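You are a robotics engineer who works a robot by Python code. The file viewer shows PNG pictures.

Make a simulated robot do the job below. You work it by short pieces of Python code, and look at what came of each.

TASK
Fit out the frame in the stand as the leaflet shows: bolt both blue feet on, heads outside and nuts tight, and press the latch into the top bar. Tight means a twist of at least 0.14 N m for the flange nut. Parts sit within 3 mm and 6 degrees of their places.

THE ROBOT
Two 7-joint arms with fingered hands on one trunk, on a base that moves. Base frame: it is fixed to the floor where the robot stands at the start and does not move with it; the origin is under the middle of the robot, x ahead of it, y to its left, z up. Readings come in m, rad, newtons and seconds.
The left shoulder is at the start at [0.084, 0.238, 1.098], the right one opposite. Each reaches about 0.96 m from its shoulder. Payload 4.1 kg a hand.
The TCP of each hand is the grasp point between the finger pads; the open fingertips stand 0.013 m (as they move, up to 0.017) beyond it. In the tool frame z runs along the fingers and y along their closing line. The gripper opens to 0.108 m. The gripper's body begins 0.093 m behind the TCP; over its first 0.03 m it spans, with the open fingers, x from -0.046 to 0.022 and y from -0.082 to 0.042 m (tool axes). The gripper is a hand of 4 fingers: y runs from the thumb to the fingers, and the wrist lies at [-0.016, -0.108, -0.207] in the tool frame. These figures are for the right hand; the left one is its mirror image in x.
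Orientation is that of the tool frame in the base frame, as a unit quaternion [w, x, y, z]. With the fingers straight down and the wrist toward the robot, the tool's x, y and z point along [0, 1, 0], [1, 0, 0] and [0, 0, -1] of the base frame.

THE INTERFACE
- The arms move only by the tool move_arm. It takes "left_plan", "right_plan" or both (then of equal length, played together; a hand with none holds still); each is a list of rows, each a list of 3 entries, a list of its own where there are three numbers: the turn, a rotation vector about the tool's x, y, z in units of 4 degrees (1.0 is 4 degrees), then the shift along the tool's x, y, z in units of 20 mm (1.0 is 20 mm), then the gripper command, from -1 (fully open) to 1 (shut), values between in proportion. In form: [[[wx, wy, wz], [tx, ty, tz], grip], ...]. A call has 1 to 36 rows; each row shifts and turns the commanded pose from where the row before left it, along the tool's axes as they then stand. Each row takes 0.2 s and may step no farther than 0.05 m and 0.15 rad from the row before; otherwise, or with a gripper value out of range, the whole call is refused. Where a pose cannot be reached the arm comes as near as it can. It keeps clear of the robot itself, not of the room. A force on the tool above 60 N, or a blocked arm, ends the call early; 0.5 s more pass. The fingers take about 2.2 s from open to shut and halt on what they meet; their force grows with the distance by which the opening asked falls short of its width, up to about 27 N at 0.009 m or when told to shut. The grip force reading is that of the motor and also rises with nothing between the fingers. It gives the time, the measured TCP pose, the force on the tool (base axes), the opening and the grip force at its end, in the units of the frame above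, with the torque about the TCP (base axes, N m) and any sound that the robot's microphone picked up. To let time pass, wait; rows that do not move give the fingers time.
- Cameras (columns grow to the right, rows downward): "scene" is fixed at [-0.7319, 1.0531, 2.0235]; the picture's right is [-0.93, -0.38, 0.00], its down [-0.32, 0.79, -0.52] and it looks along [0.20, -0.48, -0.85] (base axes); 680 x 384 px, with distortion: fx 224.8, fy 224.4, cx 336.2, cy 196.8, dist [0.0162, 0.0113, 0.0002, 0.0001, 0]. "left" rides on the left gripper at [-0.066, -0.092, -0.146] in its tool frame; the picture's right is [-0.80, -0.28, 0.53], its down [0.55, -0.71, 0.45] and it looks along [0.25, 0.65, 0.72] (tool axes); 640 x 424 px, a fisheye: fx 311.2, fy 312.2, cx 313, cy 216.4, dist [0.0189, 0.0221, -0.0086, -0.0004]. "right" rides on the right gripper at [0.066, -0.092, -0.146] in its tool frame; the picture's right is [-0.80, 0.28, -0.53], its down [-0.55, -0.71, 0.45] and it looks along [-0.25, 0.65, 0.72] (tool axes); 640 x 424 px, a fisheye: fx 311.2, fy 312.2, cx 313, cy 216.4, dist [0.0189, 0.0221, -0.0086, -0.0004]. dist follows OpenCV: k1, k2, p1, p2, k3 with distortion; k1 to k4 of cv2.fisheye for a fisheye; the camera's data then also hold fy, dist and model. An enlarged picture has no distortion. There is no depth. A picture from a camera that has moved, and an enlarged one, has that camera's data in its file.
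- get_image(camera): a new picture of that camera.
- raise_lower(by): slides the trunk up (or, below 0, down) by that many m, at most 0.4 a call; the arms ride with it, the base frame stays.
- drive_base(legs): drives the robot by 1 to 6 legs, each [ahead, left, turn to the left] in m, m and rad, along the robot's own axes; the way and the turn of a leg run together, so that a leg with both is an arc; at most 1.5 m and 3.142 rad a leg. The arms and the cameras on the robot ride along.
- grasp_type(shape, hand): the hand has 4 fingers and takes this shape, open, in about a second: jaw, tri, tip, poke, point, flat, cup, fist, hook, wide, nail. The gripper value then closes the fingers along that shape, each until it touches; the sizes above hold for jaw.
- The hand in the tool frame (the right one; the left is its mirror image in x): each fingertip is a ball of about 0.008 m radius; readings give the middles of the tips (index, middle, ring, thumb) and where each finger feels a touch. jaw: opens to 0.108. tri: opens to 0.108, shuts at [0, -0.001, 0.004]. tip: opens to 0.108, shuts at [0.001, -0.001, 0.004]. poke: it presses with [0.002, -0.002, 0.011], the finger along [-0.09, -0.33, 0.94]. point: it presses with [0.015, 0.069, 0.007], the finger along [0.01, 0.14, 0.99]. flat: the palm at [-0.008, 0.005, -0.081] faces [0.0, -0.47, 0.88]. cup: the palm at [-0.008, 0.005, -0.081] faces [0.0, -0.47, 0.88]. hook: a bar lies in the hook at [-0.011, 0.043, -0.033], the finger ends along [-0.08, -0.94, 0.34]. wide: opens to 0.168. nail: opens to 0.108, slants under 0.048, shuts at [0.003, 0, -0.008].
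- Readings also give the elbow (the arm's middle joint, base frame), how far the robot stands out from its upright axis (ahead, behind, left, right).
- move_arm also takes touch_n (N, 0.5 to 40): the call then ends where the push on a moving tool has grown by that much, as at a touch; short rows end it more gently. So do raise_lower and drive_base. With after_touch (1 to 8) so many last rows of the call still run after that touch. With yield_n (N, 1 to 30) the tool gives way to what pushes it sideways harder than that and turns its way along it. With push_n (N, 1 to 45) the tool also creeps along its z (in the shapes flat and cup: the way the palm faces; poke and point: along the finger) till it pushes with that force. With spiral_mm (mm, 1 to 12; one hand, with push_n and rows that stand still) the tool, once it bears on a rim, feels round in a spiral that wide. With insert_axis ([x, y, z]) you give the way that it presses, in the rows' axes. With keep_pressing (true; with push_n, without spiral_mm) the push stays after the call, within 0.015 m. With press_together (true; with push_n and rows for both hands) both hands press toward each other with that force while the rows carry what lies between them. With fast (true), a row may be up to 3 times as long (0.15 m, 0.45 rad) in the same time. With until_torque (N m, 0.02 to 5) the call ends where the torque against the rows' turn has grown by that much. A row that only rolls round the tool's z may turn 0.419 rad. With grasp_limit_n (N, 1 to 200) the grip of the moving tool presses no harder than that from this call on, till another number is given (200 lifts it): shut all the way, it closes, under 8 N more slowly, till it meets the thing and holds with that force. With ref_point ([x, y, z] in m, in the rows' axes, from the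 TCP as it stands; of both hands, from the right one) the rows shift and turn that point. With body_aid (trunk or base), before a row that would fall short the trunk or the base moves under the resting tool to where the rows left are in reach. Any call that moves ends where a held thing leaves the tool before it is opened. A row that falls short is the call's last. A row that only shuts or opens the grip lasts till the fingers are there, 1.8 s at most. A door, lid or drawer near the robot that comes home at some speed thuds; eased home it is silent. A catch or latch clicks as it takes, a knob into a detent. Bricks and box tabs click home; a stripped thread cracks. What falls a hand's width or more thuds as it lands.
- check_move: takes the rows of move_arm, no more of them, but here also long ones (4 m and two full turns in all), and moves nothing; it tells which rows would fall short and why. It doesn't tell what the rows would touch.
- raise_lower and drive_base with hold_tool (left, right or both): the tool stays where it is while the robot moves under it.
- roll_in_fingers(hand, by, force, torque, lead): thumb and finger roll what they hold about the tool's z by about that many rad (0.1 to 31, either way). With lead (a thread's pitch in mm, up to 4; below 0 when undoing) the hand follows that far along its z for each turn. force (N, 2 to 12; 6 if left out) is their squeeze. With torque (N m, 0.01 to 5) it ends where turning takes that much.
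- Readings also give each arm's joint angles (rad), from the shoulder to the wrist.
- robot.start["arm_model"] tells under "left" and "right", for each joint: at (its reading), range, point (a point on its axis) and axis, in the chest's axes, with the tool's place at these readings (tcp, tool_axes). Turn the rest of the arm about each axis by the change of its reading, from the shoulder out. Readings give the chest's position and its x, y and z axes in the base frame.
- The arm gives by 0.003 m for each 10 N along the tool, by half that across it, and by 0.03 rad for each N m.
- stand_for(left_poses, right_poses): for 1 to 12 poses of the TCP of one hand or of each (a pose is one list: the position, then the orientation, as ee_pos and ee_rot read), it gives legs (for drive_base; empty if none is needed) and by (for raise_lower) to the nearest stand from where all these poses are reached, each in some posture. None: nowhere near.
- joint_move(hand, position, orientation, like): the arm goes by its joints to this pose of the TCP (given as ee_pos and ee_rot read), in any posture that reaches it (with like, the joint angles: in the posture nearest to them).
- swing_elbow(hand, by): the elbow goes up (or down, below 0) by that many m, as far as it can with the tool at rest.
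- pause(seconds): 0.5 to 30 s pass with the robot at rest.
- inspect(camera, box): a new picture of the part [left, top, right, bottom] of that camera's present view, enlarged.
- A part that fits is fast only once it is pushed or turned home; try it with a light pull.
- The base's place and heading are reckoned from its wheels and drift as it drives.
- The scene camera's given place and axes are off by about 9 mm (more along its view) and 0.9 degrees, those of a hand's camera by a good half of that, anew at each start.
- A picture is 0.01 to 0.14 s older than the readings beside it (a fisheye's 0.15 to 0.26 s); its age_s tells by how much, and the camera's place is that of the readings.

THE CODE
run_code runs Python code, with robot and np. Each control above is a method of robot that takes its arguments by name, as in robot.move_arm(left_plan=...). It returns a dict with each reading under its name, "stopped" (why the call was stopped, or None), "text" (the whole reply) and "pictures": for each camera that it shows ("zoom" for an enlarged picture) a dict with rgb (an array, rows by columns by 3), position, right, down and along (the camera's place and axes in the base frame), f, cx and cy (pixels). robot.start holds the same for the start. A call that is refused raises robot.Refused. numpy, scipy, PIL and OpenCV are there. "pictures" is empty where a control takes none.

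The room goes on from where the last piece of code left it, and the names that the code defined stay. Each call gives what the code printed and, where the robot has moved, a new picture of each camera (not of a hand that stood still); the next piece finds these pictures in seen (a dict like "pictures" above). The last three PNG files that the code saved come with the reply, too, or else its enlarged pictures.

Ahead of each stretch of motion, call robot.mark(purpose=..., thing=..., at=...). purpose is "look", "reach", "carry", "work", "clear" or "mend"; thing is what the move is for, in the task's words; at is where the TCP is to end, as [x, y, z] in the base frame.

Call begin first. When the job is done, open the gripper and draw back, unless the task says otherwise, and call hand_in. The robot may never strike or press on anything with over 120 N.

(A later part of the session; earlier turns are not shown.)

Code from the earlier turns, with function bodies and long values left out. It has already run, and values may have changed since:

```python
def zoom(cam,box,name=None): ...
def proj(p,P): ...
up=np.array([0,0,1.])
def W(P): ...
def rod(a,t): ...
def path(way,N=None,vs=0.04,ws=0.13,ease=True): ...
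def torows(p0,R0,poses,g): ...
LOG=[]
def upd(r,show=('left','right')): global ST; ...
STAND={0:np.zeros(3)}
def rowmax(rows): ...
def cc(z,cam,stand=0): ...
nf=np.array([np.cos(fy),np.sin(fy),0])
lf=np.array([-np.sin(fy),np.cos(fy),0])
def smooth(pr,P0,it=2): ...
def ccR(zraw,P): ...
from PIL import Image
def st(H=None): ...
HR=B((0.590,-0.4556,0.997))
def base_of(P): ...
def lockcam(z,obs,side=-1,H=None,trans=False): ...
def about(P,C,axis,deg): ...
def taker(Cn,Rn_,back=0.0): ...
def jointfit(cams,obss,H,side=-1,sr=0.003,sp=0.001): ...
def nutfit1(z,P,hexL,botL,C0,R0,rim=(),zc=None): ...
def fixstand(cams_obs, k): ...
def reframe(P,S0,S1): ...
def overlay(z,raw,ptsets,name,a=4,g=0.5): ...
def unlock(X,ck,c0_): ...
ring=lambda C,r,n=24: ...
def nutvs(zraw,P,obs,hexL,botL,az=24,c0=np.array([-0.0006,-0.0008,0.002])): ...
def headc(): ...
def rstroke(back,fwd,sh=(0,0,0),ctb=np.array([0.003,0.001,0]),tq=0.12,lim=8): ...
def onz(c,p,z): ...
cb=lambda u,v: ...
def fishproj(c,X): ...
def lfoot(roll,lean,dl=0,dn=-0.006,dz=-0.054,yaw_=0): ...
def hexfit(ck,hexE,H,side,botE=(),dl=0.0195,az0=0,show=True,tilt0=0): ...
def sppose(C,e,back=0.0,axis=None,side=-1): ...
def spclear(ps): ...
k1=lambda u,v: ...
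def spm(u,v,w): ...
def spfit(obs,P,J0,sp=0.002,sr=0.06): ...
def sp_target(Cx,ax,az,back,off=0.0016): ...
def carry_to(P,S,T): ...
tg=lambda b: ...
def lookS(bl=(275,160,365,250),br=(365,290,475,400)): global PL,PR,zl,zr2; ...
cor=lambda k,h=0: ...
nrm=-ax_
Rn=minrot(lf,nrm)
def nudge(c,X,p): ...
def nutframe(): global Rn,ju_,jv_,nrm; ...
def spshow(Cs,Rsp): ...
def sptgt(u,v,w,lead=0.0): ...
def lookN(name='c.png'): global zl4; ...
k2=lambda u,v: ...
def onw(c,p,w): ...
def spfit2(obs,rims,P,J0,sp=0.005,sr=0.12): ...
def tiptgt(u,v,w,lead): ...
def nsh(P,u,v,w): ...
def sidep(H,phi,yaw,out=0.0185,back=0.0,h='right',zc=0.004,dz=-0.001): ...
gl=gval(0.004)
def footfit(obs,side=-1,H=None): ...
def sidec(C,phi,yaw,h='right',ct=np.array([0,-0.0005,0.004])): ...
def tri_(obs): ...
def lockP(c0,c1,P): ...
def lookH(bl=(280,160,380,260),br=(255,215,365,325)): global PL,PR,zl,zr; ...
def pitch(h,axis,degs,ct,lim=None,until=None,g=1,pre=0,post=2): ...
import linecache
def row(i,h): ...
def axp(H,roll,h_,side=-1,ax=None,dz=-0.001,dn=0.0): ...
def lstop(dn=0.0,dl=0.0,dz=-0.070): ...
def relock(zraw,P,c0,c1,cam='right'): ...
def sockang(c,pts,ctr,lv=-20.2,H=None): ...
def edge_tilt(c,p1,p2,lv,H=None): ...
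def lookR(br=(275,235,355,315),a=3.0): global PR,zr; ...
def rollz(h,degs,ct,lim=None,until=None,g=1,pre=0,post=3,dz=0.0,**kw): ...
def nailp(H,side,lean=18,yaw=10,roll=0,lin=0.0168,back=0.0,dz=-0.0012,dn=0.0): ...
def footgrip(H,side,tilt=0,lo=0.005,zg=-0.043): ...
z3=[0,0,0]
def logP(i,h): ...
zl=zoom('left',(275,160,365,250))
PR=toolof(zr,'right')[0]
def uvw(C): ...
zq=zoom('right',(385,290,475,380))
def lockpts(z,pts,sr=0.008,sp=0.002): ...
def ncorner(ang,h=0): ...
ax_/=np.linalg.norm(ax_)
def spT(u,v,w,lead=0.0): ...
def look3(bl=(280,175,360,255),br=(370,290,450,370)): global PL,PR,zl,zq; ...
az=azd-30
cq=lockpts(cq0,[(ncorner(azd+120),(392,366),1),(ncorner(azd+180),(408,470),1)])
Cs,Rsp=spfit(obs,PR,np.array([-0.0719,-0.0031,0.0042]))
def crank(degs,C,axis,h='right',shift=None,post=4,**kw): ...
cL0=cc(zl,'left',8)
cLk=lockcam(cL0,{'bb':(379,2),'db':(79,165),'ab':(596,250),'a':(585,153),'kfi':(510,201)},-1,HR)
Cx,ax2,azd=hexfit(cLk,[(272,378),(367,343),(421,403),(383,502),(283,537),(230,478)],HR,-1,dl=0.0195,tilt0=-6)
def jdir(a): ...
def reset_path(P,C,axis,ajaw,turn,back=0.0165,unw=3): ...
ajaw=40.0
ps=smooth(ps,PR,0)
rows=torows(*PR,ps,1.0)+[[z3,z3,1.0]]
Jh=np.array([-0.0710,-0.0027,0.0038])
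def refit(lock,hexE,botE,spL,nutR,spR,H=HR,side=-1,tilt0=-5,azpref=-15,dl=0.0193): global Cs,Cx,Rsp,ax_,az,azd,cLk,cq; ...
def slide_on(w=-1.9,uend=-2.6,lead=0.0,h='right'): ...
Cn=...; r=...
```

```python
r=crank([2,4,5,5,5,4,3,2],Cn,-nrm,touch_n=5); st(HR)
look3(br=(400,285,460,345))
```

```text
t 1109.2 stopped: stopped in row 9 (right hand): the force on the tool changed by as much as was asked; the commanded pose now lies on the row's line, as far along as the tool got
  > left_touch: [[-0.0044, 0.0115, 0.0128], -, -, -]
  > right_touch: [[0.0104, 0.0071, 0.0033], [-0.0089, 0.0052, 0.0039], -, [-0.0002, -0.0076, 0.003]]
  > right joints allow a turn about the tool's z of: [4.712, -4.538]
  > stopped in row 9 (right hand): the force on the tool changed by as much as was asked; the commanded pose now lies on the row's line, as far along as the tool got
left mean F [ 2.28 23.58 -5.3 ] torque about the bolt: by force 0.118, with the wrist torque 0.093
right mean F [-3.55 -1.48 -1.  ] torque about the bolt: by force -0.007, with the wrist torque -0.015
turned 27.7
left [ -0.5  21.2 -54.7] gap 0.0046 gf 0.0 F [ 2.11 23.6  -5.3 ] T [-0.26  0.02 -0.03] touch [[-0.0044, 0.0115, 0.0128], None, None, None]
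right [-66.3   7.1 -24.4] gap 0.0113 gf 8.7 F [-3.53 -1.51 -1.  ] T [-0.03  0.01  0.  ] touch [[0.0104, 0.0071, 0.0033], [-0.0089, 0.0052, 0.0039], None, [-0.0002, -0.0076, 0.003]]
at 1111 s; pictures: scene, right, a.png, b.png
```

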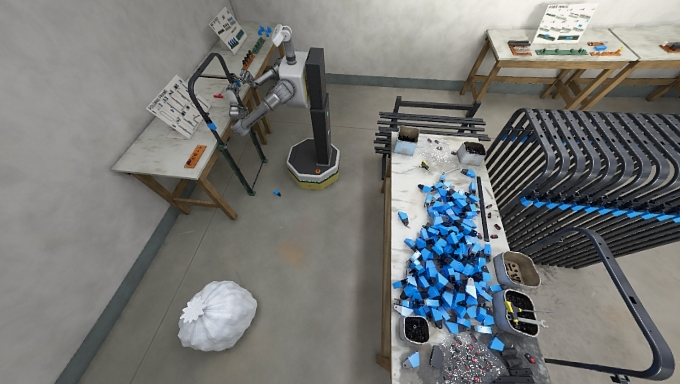

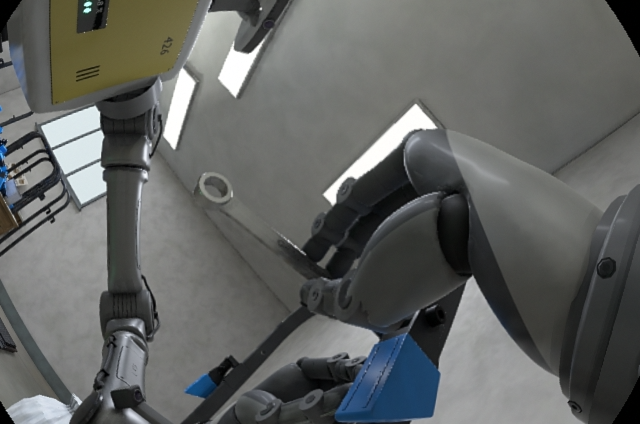

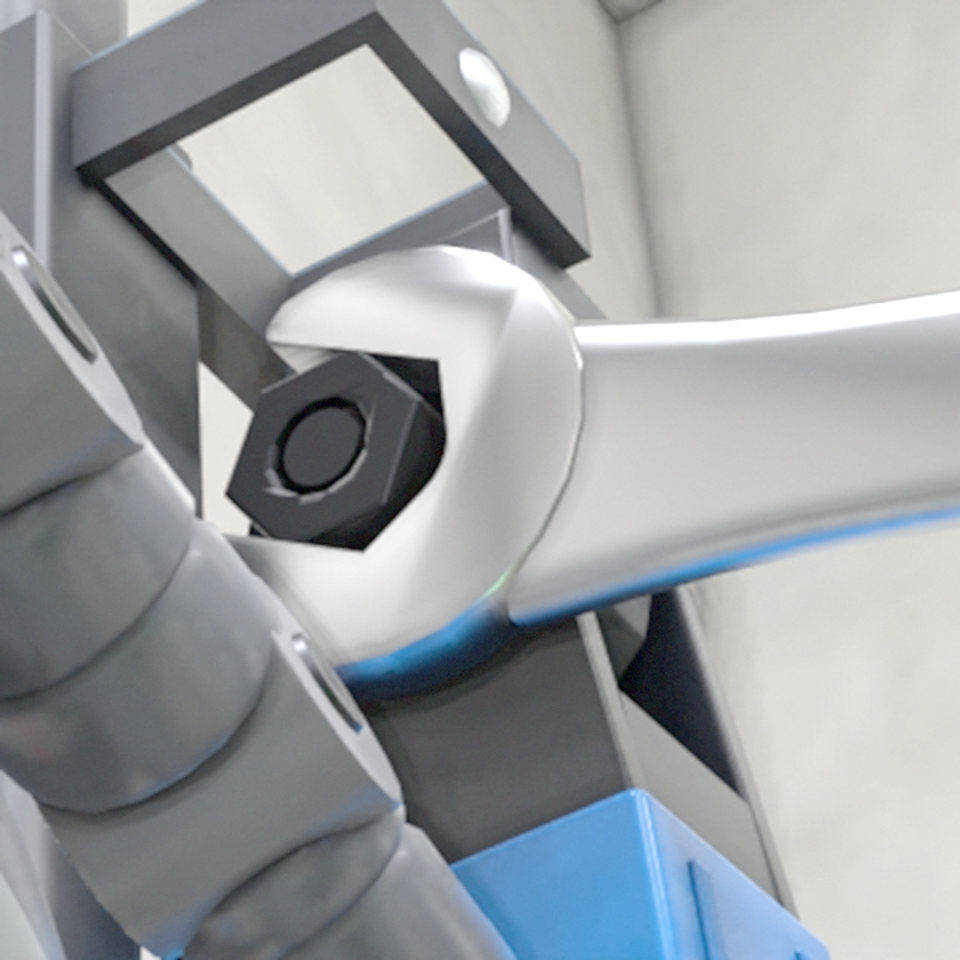

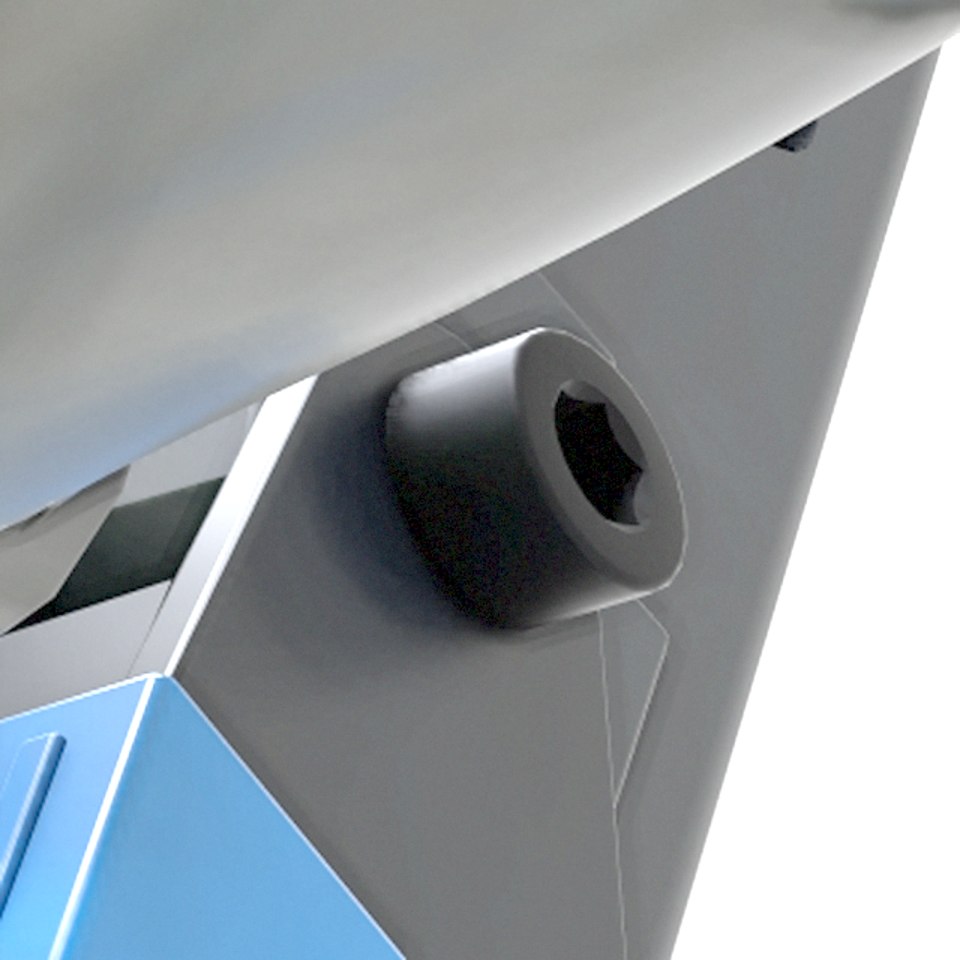

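```python
r=crank([1.5,2,1.5,1],Cn,-nrm,shift=-0.0008*jdir(33)+0.0005*lf,post=3); st(HR)
look3(br=(400,285,460,345))
```

```text
t 1115.7 stopped: None
  > left_touch: [[-0.0035, 0.0128, 0.0138], -, -, -]
  > right_touch: [[0.0097, 0.0075, 0.0045], [-0.009, 0.0049, 0.0051], -, [0.0005, -0.0071, 0.0043]]
  > right joints allow a turn about the tool's z of: [4.887, -4.538]
left mean F [ 3.61 23.48 -1.59] torque about the bolt: by force 0.176, with the wrist torque 0.111
right mean F [-1.22 -0.52  2.35] torque about the bolt: by force -0.189, with the wrist torque -0.198
turned 6.0
left [  0.3  23.  -52.9] gap 0.0022 gf 0.1 F [ 3.42 22.72 -1.3 ] T [-0.35  0.07  0.03] touch [[-0.0035, 0.0128, 0.0138], None, None, None]
right [-64.9   6.5 -32.7] gap 0.0098 gf 9.8 F [-0.72 -0.73  2.3 ] T [0.   0.01 0.01] touch [[0.0097, 0.0075, 0.0045], [-0.009, 0.0049, 0.0051], None, [0.0005, -0.0071, 0.0043]]
at 1117 s; pictures: scene, right, a.png, b.png
```

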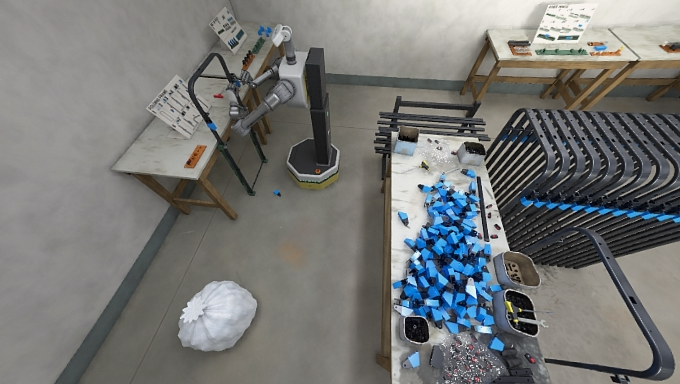

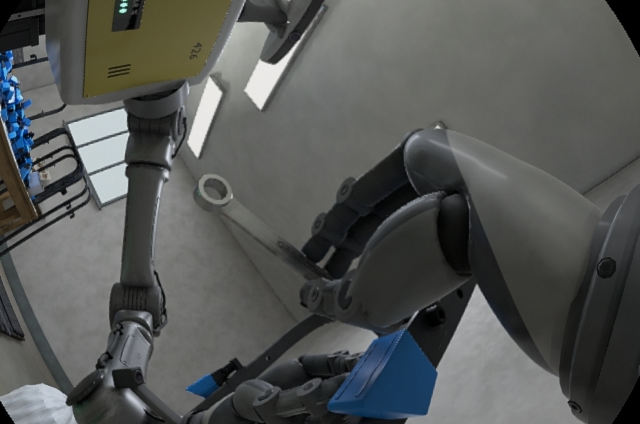

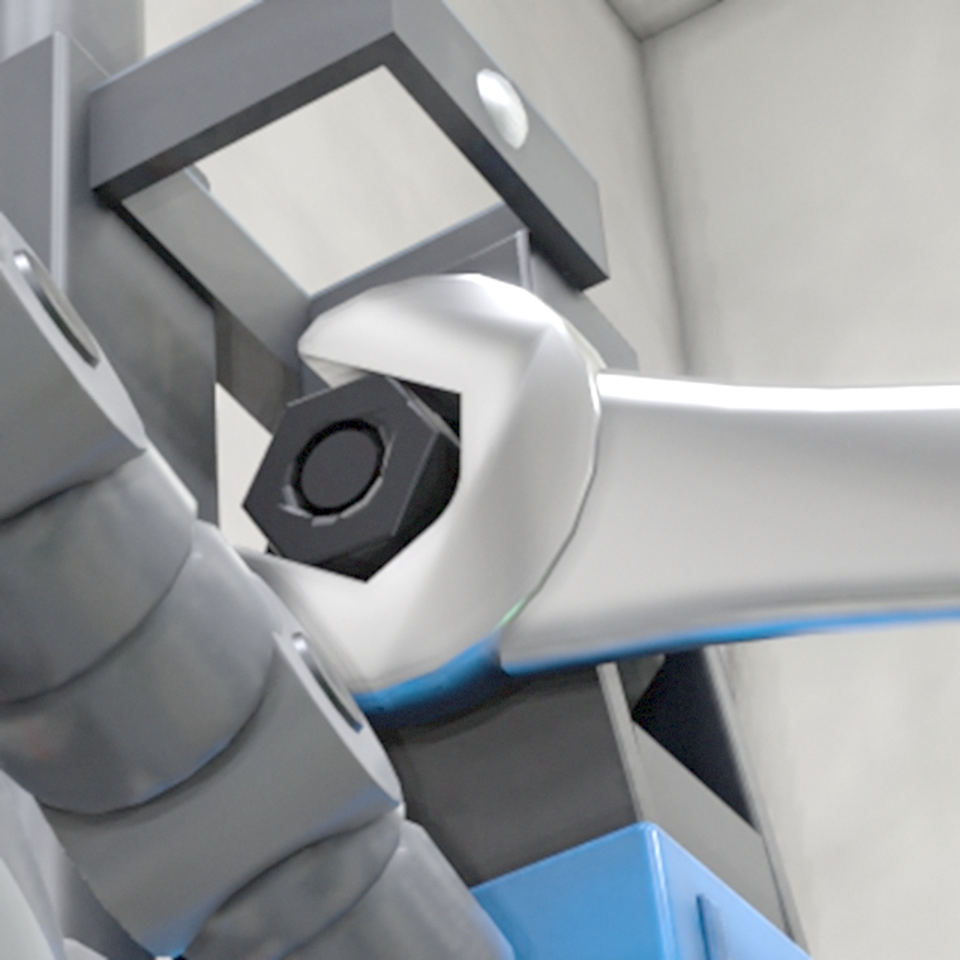

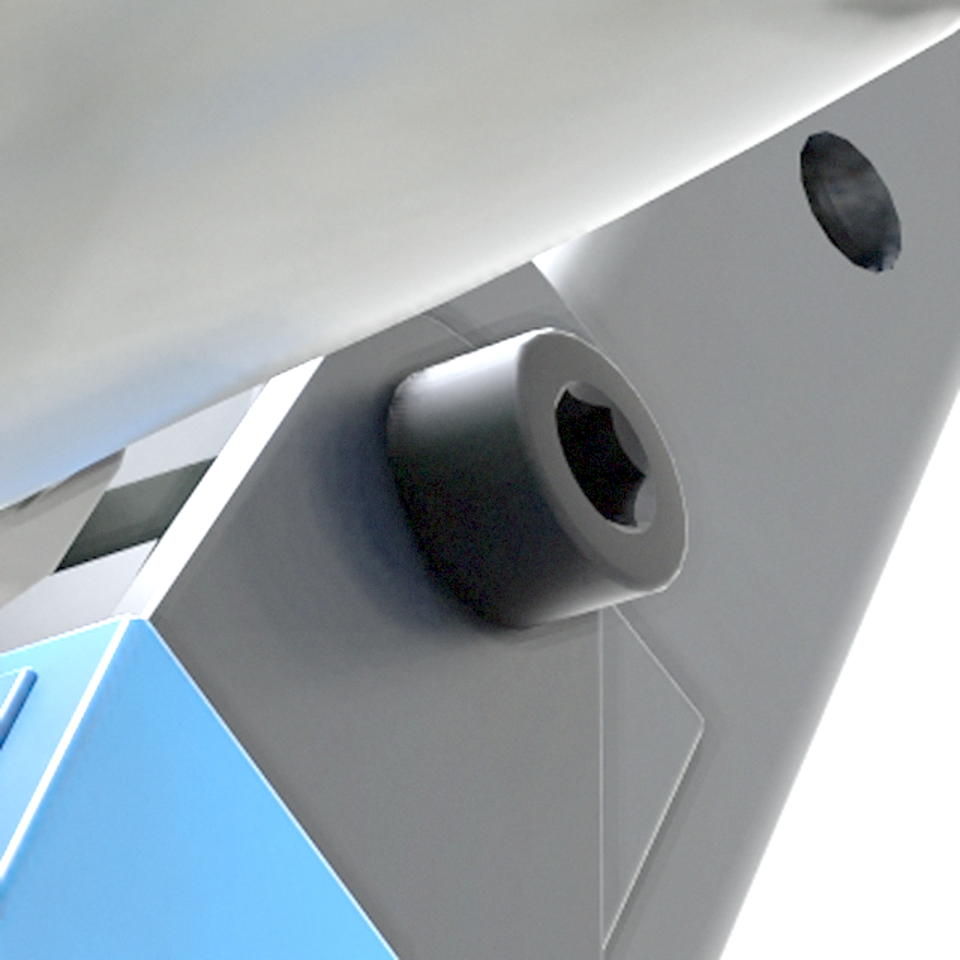

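```python
def reset_path(P,C,axis,j0,turn,back=0.0155,unw=4):
    P1=about(P,C,axis,-unw); j=rod(axis,np.radians(-unw))@j0; P2=(P1[0]-back*j,P1[1])
    mid=[about((P2[0]-0.002*j*np.sin(np.pi*f),P2[1]),C,axis,-(turn-unw)*f) for f in np.linspace(0,1,10)[1:]]
    return [P1,(P1[0]-0.25*back*j,P1[1]),(P1[0]-0.65*back*j,P1[1]),P2]+mid
ps=reset_path(PR,Cn,-nrm,Rn@jdir(40),65)
robot.mark(purpose='work',thing='right flange nut',at=base_of(ps[-1][0]))
upd(robot.move_arm(right_plan=torows(*PR,ps,1.0)),())
upd(robot.move_arm(left_plan=[[z3,z3,gl]]*5,push_n=32,keep_pressing=True),()); st(HR); look3(br=(360,280,460,380))
```

```text
t 1120.2 stopped: None
  > left_touch: [[-0.0039, 0.0124, 0.0127], -, -, -]
  > right_touch: [[0.0101, 0.0064, 0.004], [-0.0084, 0.0046, 0.006], -, [-0.0002, -0.0078, 0.0034]]
  > right joints allow a turn about the tool's z of: [0.698, -6.283]
t 1121.8 stopped: None
  > left_touch: [[-0.0038, 0.0118, 0.0128], -, -, [-0.0042, -0.0138, 0.0133]]
  > left joints allow a turn about the tool's z of: [6.283, -4.363]
left [ -1.2  21.  -50.7] gap 0.0034 gf 0.1 F [ 1.82 33.02  0.8 ] T [-0.38  0.04 -0.05] touch [[-0.0038, 0.0118, 0.0128], None, None, [-0.0042, -0.0138, 0.0133]]
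right [-70.1  16.8  53.1] gap 0.0073 gf 8.6 F [ 0.37  0.21 -0.8 ] T [0.01 0.01 0.  ] touch None
at 1123 s; pictures: scene, right, left, a.png, b.png
```

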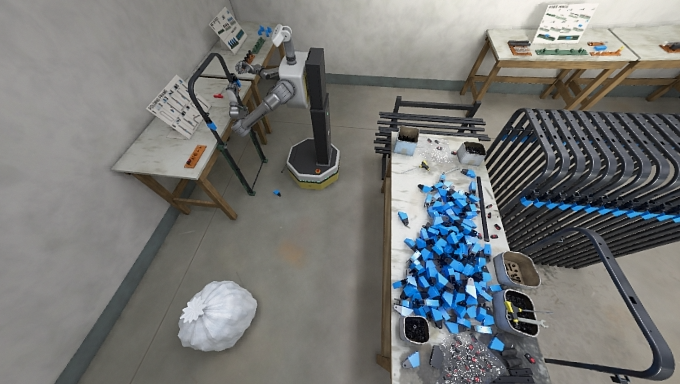

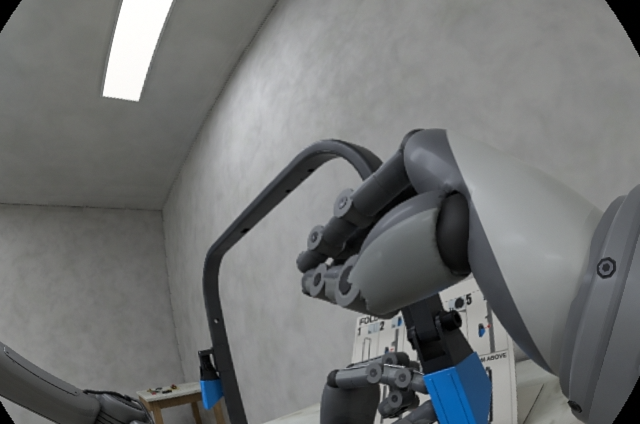

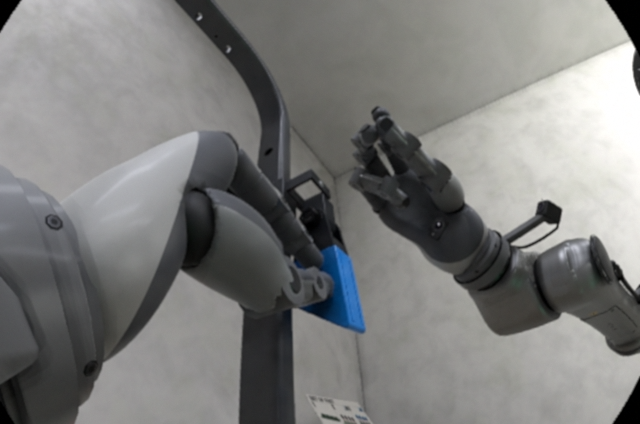

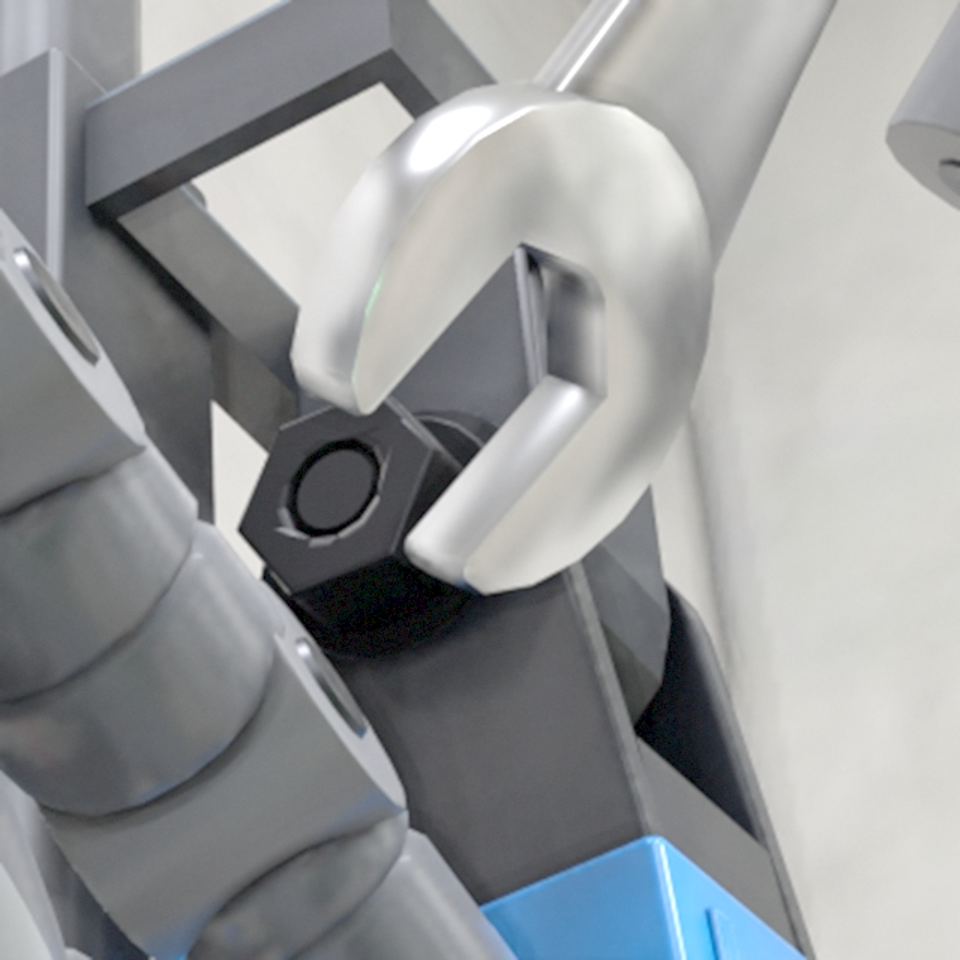

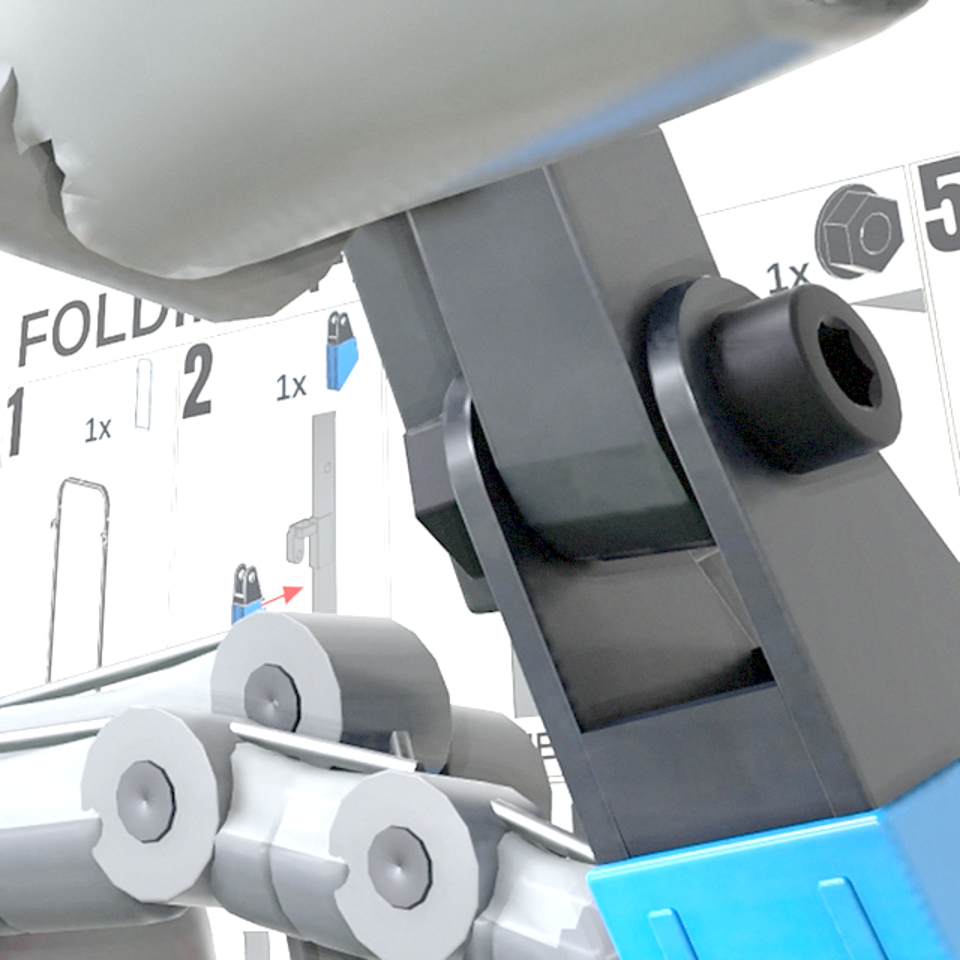

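```python
print(LOG[-1]['text'])
zs=zoom('scene',(190,110,320,240)); Image.fromarray(zs['rgb']).resize((1100,1100),Image.LANCZOS).save('a.png')
for c in ('left','right'):
    p=robot.get_image(camera=c)['pictures'][c]; Image.fromarray(p['rgb']).resize((1280,848),Image.LANCZOS).save(c+'_n.png')
```

```text
t: 1121.8
left_ee_pos: [0.6622, -0.2559, 0.9463]
left_ee_rot: [0.745, 0.648, 0.158, 0.026]
left_force: [-7.1, 32.3, 0.8]
left_mean force: [-6.37, 29.62, 1.23]
left_still pressing with: 32
left_torque: [-0.38, -0.06, -0.05]
left_finger_gap: 0.0034
left_grip_force: 0.1
left_shape: tip
left_fingertips: [[-0.0012, 0.0083, 0.0045], [0.0086, -0.0044, -0.0504], [0.0273, -0.0079, -0.0601], [-0.0008, -0.0103, 0.0032]]
left_touch: [[-0.0038, 0.0118, 0.0128], -, -, [-0.0042, -0.0138, 0.0133]]
left_joint angles: [0.918, 0.579, -1.4, 1.595, 0.894, 1.049, 0.463]
left_elbow: [0.3513, 0.1314, 0.9213]
right_ee_pos: [0.597, -0.2784, 1.0501]
right_ee_rot: [-0.29, 0.15, 0.697, 0.639]
right_force: [0.3, 0.3, -0.8]
right_mean force: [-0.09, -0.09, -0.75]
right_torque: [0.01, 0.01, 0.0]
right_finger_gap: 0.0073
right_grip_force: 8.6
right_shape: tri
right_fingertips: [[0.0089, 0.0069, 0.0027], [-0.0103, 0.0041, 0.0008], [-0.0265, -0.0049, -0.0705], [0.0021, -0.0061, 0.0016]]
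right_joint angles: [0.307, 0.908, -0.583, 2.299, 0.766, 0.248, 0.956]
right_elbow: [0.4216, -0.7836, 0.8822]
left joints allow a turn about the tool's z of: [6.283, -4.363]
trunk travel left (down, up): [-0.612, 0.328]
robot x, y, heading: [0.0838, -0.338, 0.288]
stands out: [0.638, 0.289, 0.449, 0.6]
chest position: [0.0845, -0.3337, 1.1058]
chest axes: [[0.959, 0.2835, -0.004], [-0.2835, 0.959, -0.0042], [0.0026, 0.0052, 1.0]]
at 1127 s; pictures: a.png, left_n.png, right_n.png
```

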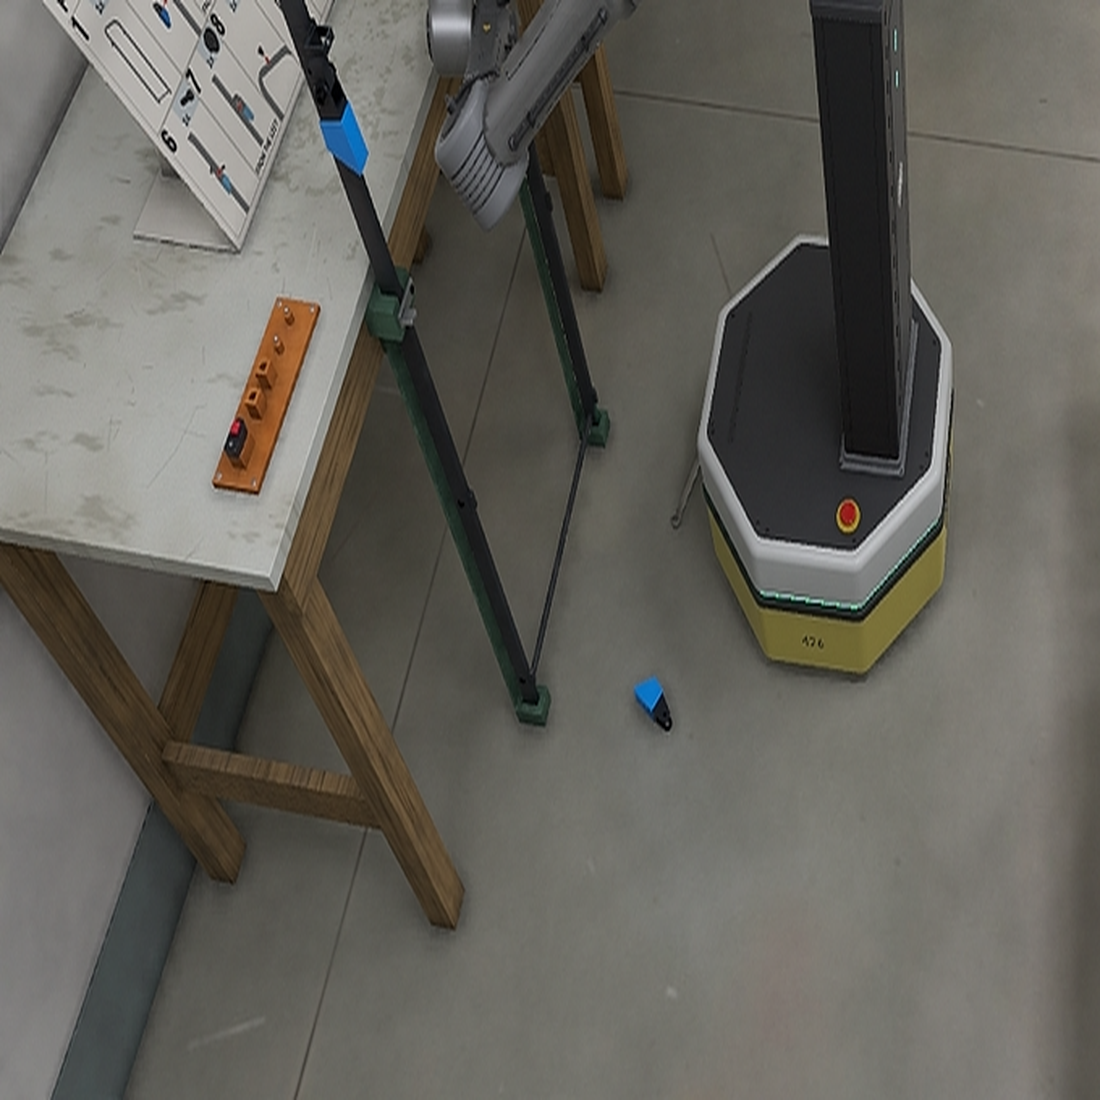

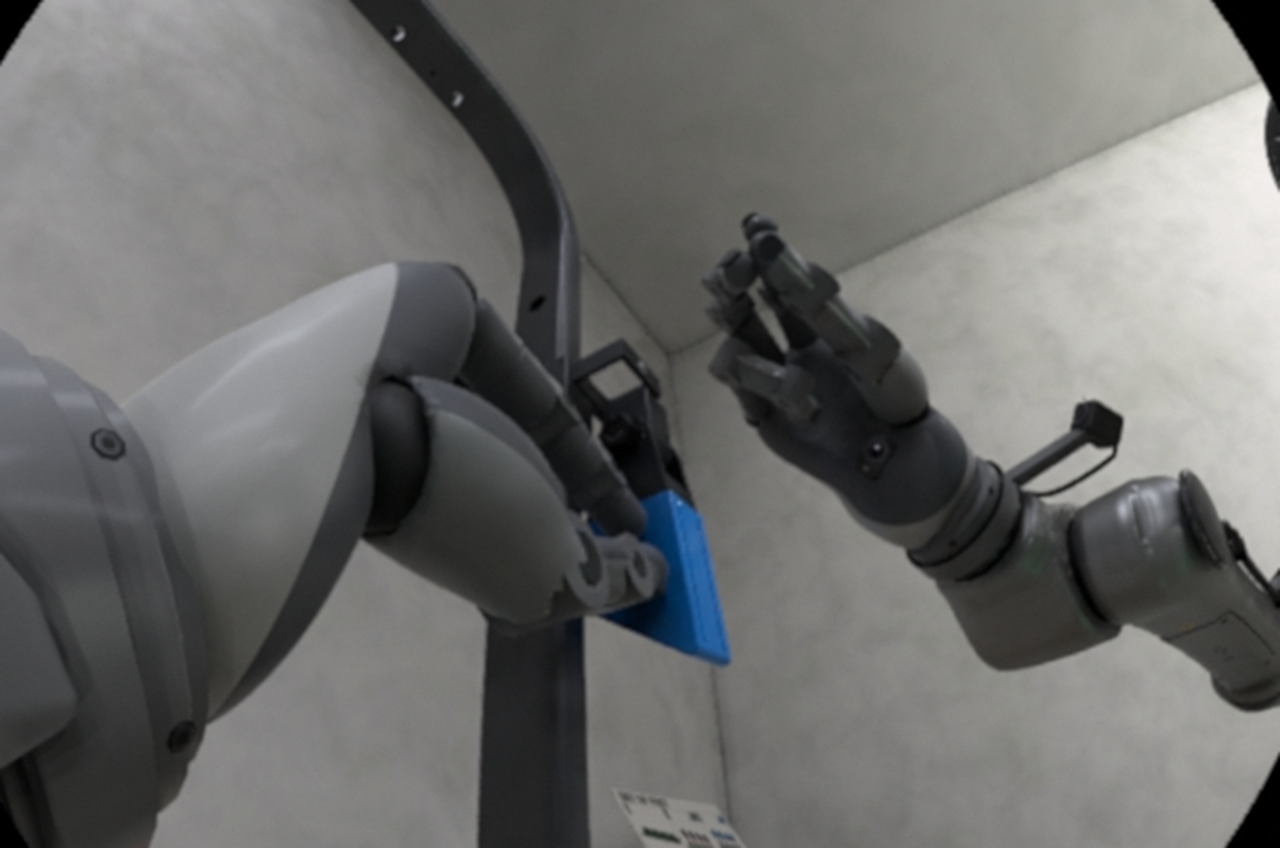

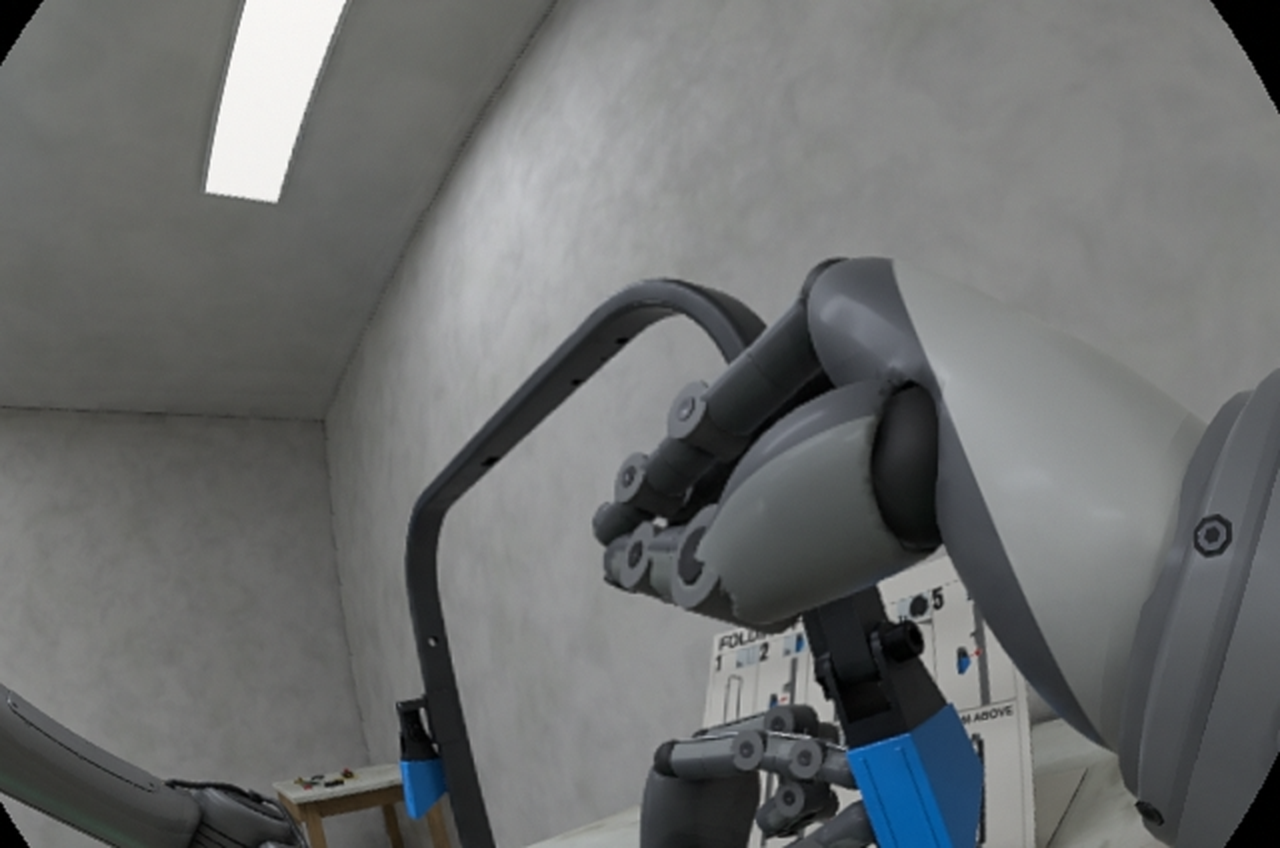

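```python
zs=zoom('scene',(250,145,295,190)); Image.fromarray(zs['rgb']).resize((960,960),Image.LANCZOS).save('a.png'); print(zs['rgb'].shape)
print(STAND)
src={k:''.join(v[2]) for k,v in linecache.cache.items() if k.startswith('code') and len(v)==4}
ks=[k for k in sorted(src,key=lambda k:int(k[4:])) if ('raise_lower(' in src[k] or 'drive_base(' in src[k]) and int(k[4:])<450]
print(ks)
for k in ks[-9:]: print('####',k); print(src[k][:1100])
```

```text
(385, 680, 3)
{0: array([0., 0., 0.]), 1: array([-0.0003, -0.0006, -0.0015]), 2: array([-0.0011,  0.0009, -0.0028]), 3: array([-0.0011,  0.0009, -0.0028]), 4: array([-0.0011,  0.0009, -0.0028]), 5: array([ 0.0154,  0.0074, -0.0216]), 6: array([ 0.0186,  0.0022, -0.0283]), 7: array([ 0.0193,  0.0071, -0.0315]), 8: array([ 0.0237, -0.0004, -0.0295])}
['code55', 'code66', 'code113', 'code115', 'code149', 'code168', 'code202', 'code207', 'code214', 'code215', 'code312', 'code319', 'code350', 'code362']
#### code168
ref=zB['rgb']; P0=now('right')
robot.mark(purpose='mend',thing='flange nut (carry it up to the holder)',at=[float(x) for x in B([0.51,-0.03,0.44])])
r=robot.move_arm(right_plan=torows(*P0,[(P0[0]+0.012*up,P0[1]),(P0[0]+0.03*up-0.005*n,P0[1])],1.0),grasp_limit_n=3); upd(r,show=())
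r=robot.raise_lower(by=0.4); upd(r,show=('right',))
if not r['stopped']:
    r=robot.drive_base(legs=[legto(-0.022,0.203,0)]); upd(r); print(ST['right_fingertips'],W([*ST['robot x, y, heading'][:2],0]),np.degrees(ST['robot x, y, heading'][2]-yaw))
CURS=5; STAND[5]=STAND[4].copy()
z=nutlook(prev=ref)

#### code202

gR=[1.0]*14+list(np.linspace(0.8,-1,10))
rr=torows(*PR,pr,gR)
robot.mark(purpose="mend",thing="flange nut on the floor",at=[float(x) for x in NF0+0.005*up])
r=upd(robot.move_arm(left_plan=rl,right_plan=rr))
print(nowclear('left',()),nowclear('right',()))
if r['stopped'] is None:
    r=upd(robot.raise_lower(by=-0.4))
print(ST['chest position'])

#### code207

r=upd(robot.raise_lower(by=-0.08),show=())
PL=now('left')
wayL=[PL,(B((0.66,0.15,0.06)),blend(PL[1],Lp[1],0.7)),Lp]
pl=smooth(path(wayL,9),PL)
r=upd(robot.move_arm(left_plan=torows(*PL,pl,gval(0.028))),show=('left',))
print(ST['left_fingertips'],ST['chest position'])
boxL=[276,245,326,295]
zF2=zoom('left',[270,235,350,315]); gam(zF2,'a.png',[0,0,640,640],a=3.0,g=0.55,size=960)
PL=now('left'); print(W(PL[0]))

#### code214

PL=now('left')
robot.mark(purpose="carry",thing="flange nut",at=[float(x) for x in HO])
wayL=[PL,(B((0.665,0.155,0.07)),PL[1]),(B((0.55,0.21,0.18)),rod(up,np.radians(-12))@PL[1])]
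qL,oL=sim('left',wayL,chT(),ST['left_joint angles'],skip=('index','thumb'))
pl=smooth(path(wayL,9),PL)
r=upd(robot.move_arm(left_plan=torows(*PL,pl,1.0)),show=('left',))
zs=[zG3['rgb'],zoom('left',[285,245,335,295])['rgb']]
if 0.006<ST['left_finger_gap']<0.014:
    r=upd(robot.raise_lower(by=0.4),show=('left',))
    r=upd(robot.grasp_type(shape='tip',hand='right'))
    print(ST['left_fingertips'],ST['right_fingertips'])
    zs.append(zoom('left',[285,245,335,295])['rgb'])
strip(zs,'a.png',c=(150,480),a=3,h=480)

#### code215

#### code312

PL=now('left'); PR=now('right')
#### code319

leg=legto(0.004,-0.36,0); print(leg)
r=upd(robot.drive_base(legs=[leg]))
CURS=6; STAND[6]=STAND[5].copy()

#### code350

zSp1=cc(zoom('left',(480,105,550,175)),'left',6); zKey1=cc(zoom('left',(505,55,575,125)),'left',6)
robot.mark(purpose='reach',thing='flange nut',at=base_of(NT))
leg=legto(0.004,0.10,0); print(leg)
r=upd(robot.drive_base(legs=[leg])); CURS=7; STAND[7]=STAND[6].copy()
r=upd(robot.grasp_type(shape='nail',hand='right'),show=())
PL=now('left'); PR=now('right')
pic=robot.get_image(camera='right')['pictures']['right']; u,v=proj(cc(pic,'right',CURS),[HL+0.005*up-0.01*lf])[0]; print(u,v)
zr=zoom('right',(u-55,min(v-55,314),u+55,min(v+55,424))); gam(zr,'b.png',[0,0,640,640],a=2.5,g=0.55,size=960)
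pic=robot.get_image(camera='left')['pictures']['left']; u,v=proj(cc(pic,'left',CURS),[B((0.745,0.2,0.78))])[0]; print(u,v)
zl=zoom('left',(u-45,max(0,v-45),u+45,max(90,v+45))); gam(zl,'a.png',[0,0,640,640],a=1.6,g=0.7,size=960)

#### code362

wy[-1]=(B((0.487,0.012,1.01)),frameR(azv(80)*0.99-0.12*up,ya(-45)))
psR=evalway('right',wy,ST['right_joint angles'],skip=())
psL=path([PL,(B((0.47,0.37,1.01)),Rp(-62,88))],N=len(psR))
q=np.array(ST['right_joint angles'])
for p,R in psR: q,e,pts=ik('right',p,R,ch,q,it=8,wpost=0.02)
C=caps('right',pts,p,R); nmax=max(max(W(a)[0],W(b)[0])+r_ for a,b,r_ in C.values()); print('reach in n',nmax)
rl=torows(*PL,psL,gval(0.024)); rr=torows(*PR,psR,1.0); t_=robot.check_move(left_plan=rl,right_plan=rr)['text'].split('\n')[0]; print(t_,rowmax(rr))
leg=legto(0.004,-0.36,0)
if 'short' not in t_ and nmax<0.552:
    r=upd(robot.move_arm(left_plan=rl,right_plan=rr))
    if not r['stopped'] and r.get('right_touch'):
        r=upd(robot.drive_base(legs=[leg])); CURS=8; STAND[8]=STAND[7].copy()
        PL=now('left'); PR=now('right')
        zr=zoom('right',(280,232,360,312)); gam(zr,'b.png',[0,0,640,640],a=1.8,g=0.6,size=960)
        pic=robot.get_image(camera='left')['pictures']['left']; u,v=proj(cc(pic,'left',CURS),[HR+0.005*up])[0]; print(u,v)
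        zl=zoom('left',(u-35,v-35,u+35,v+35)); gam(zl,'a
at 1130 s; pictures: a.png
```

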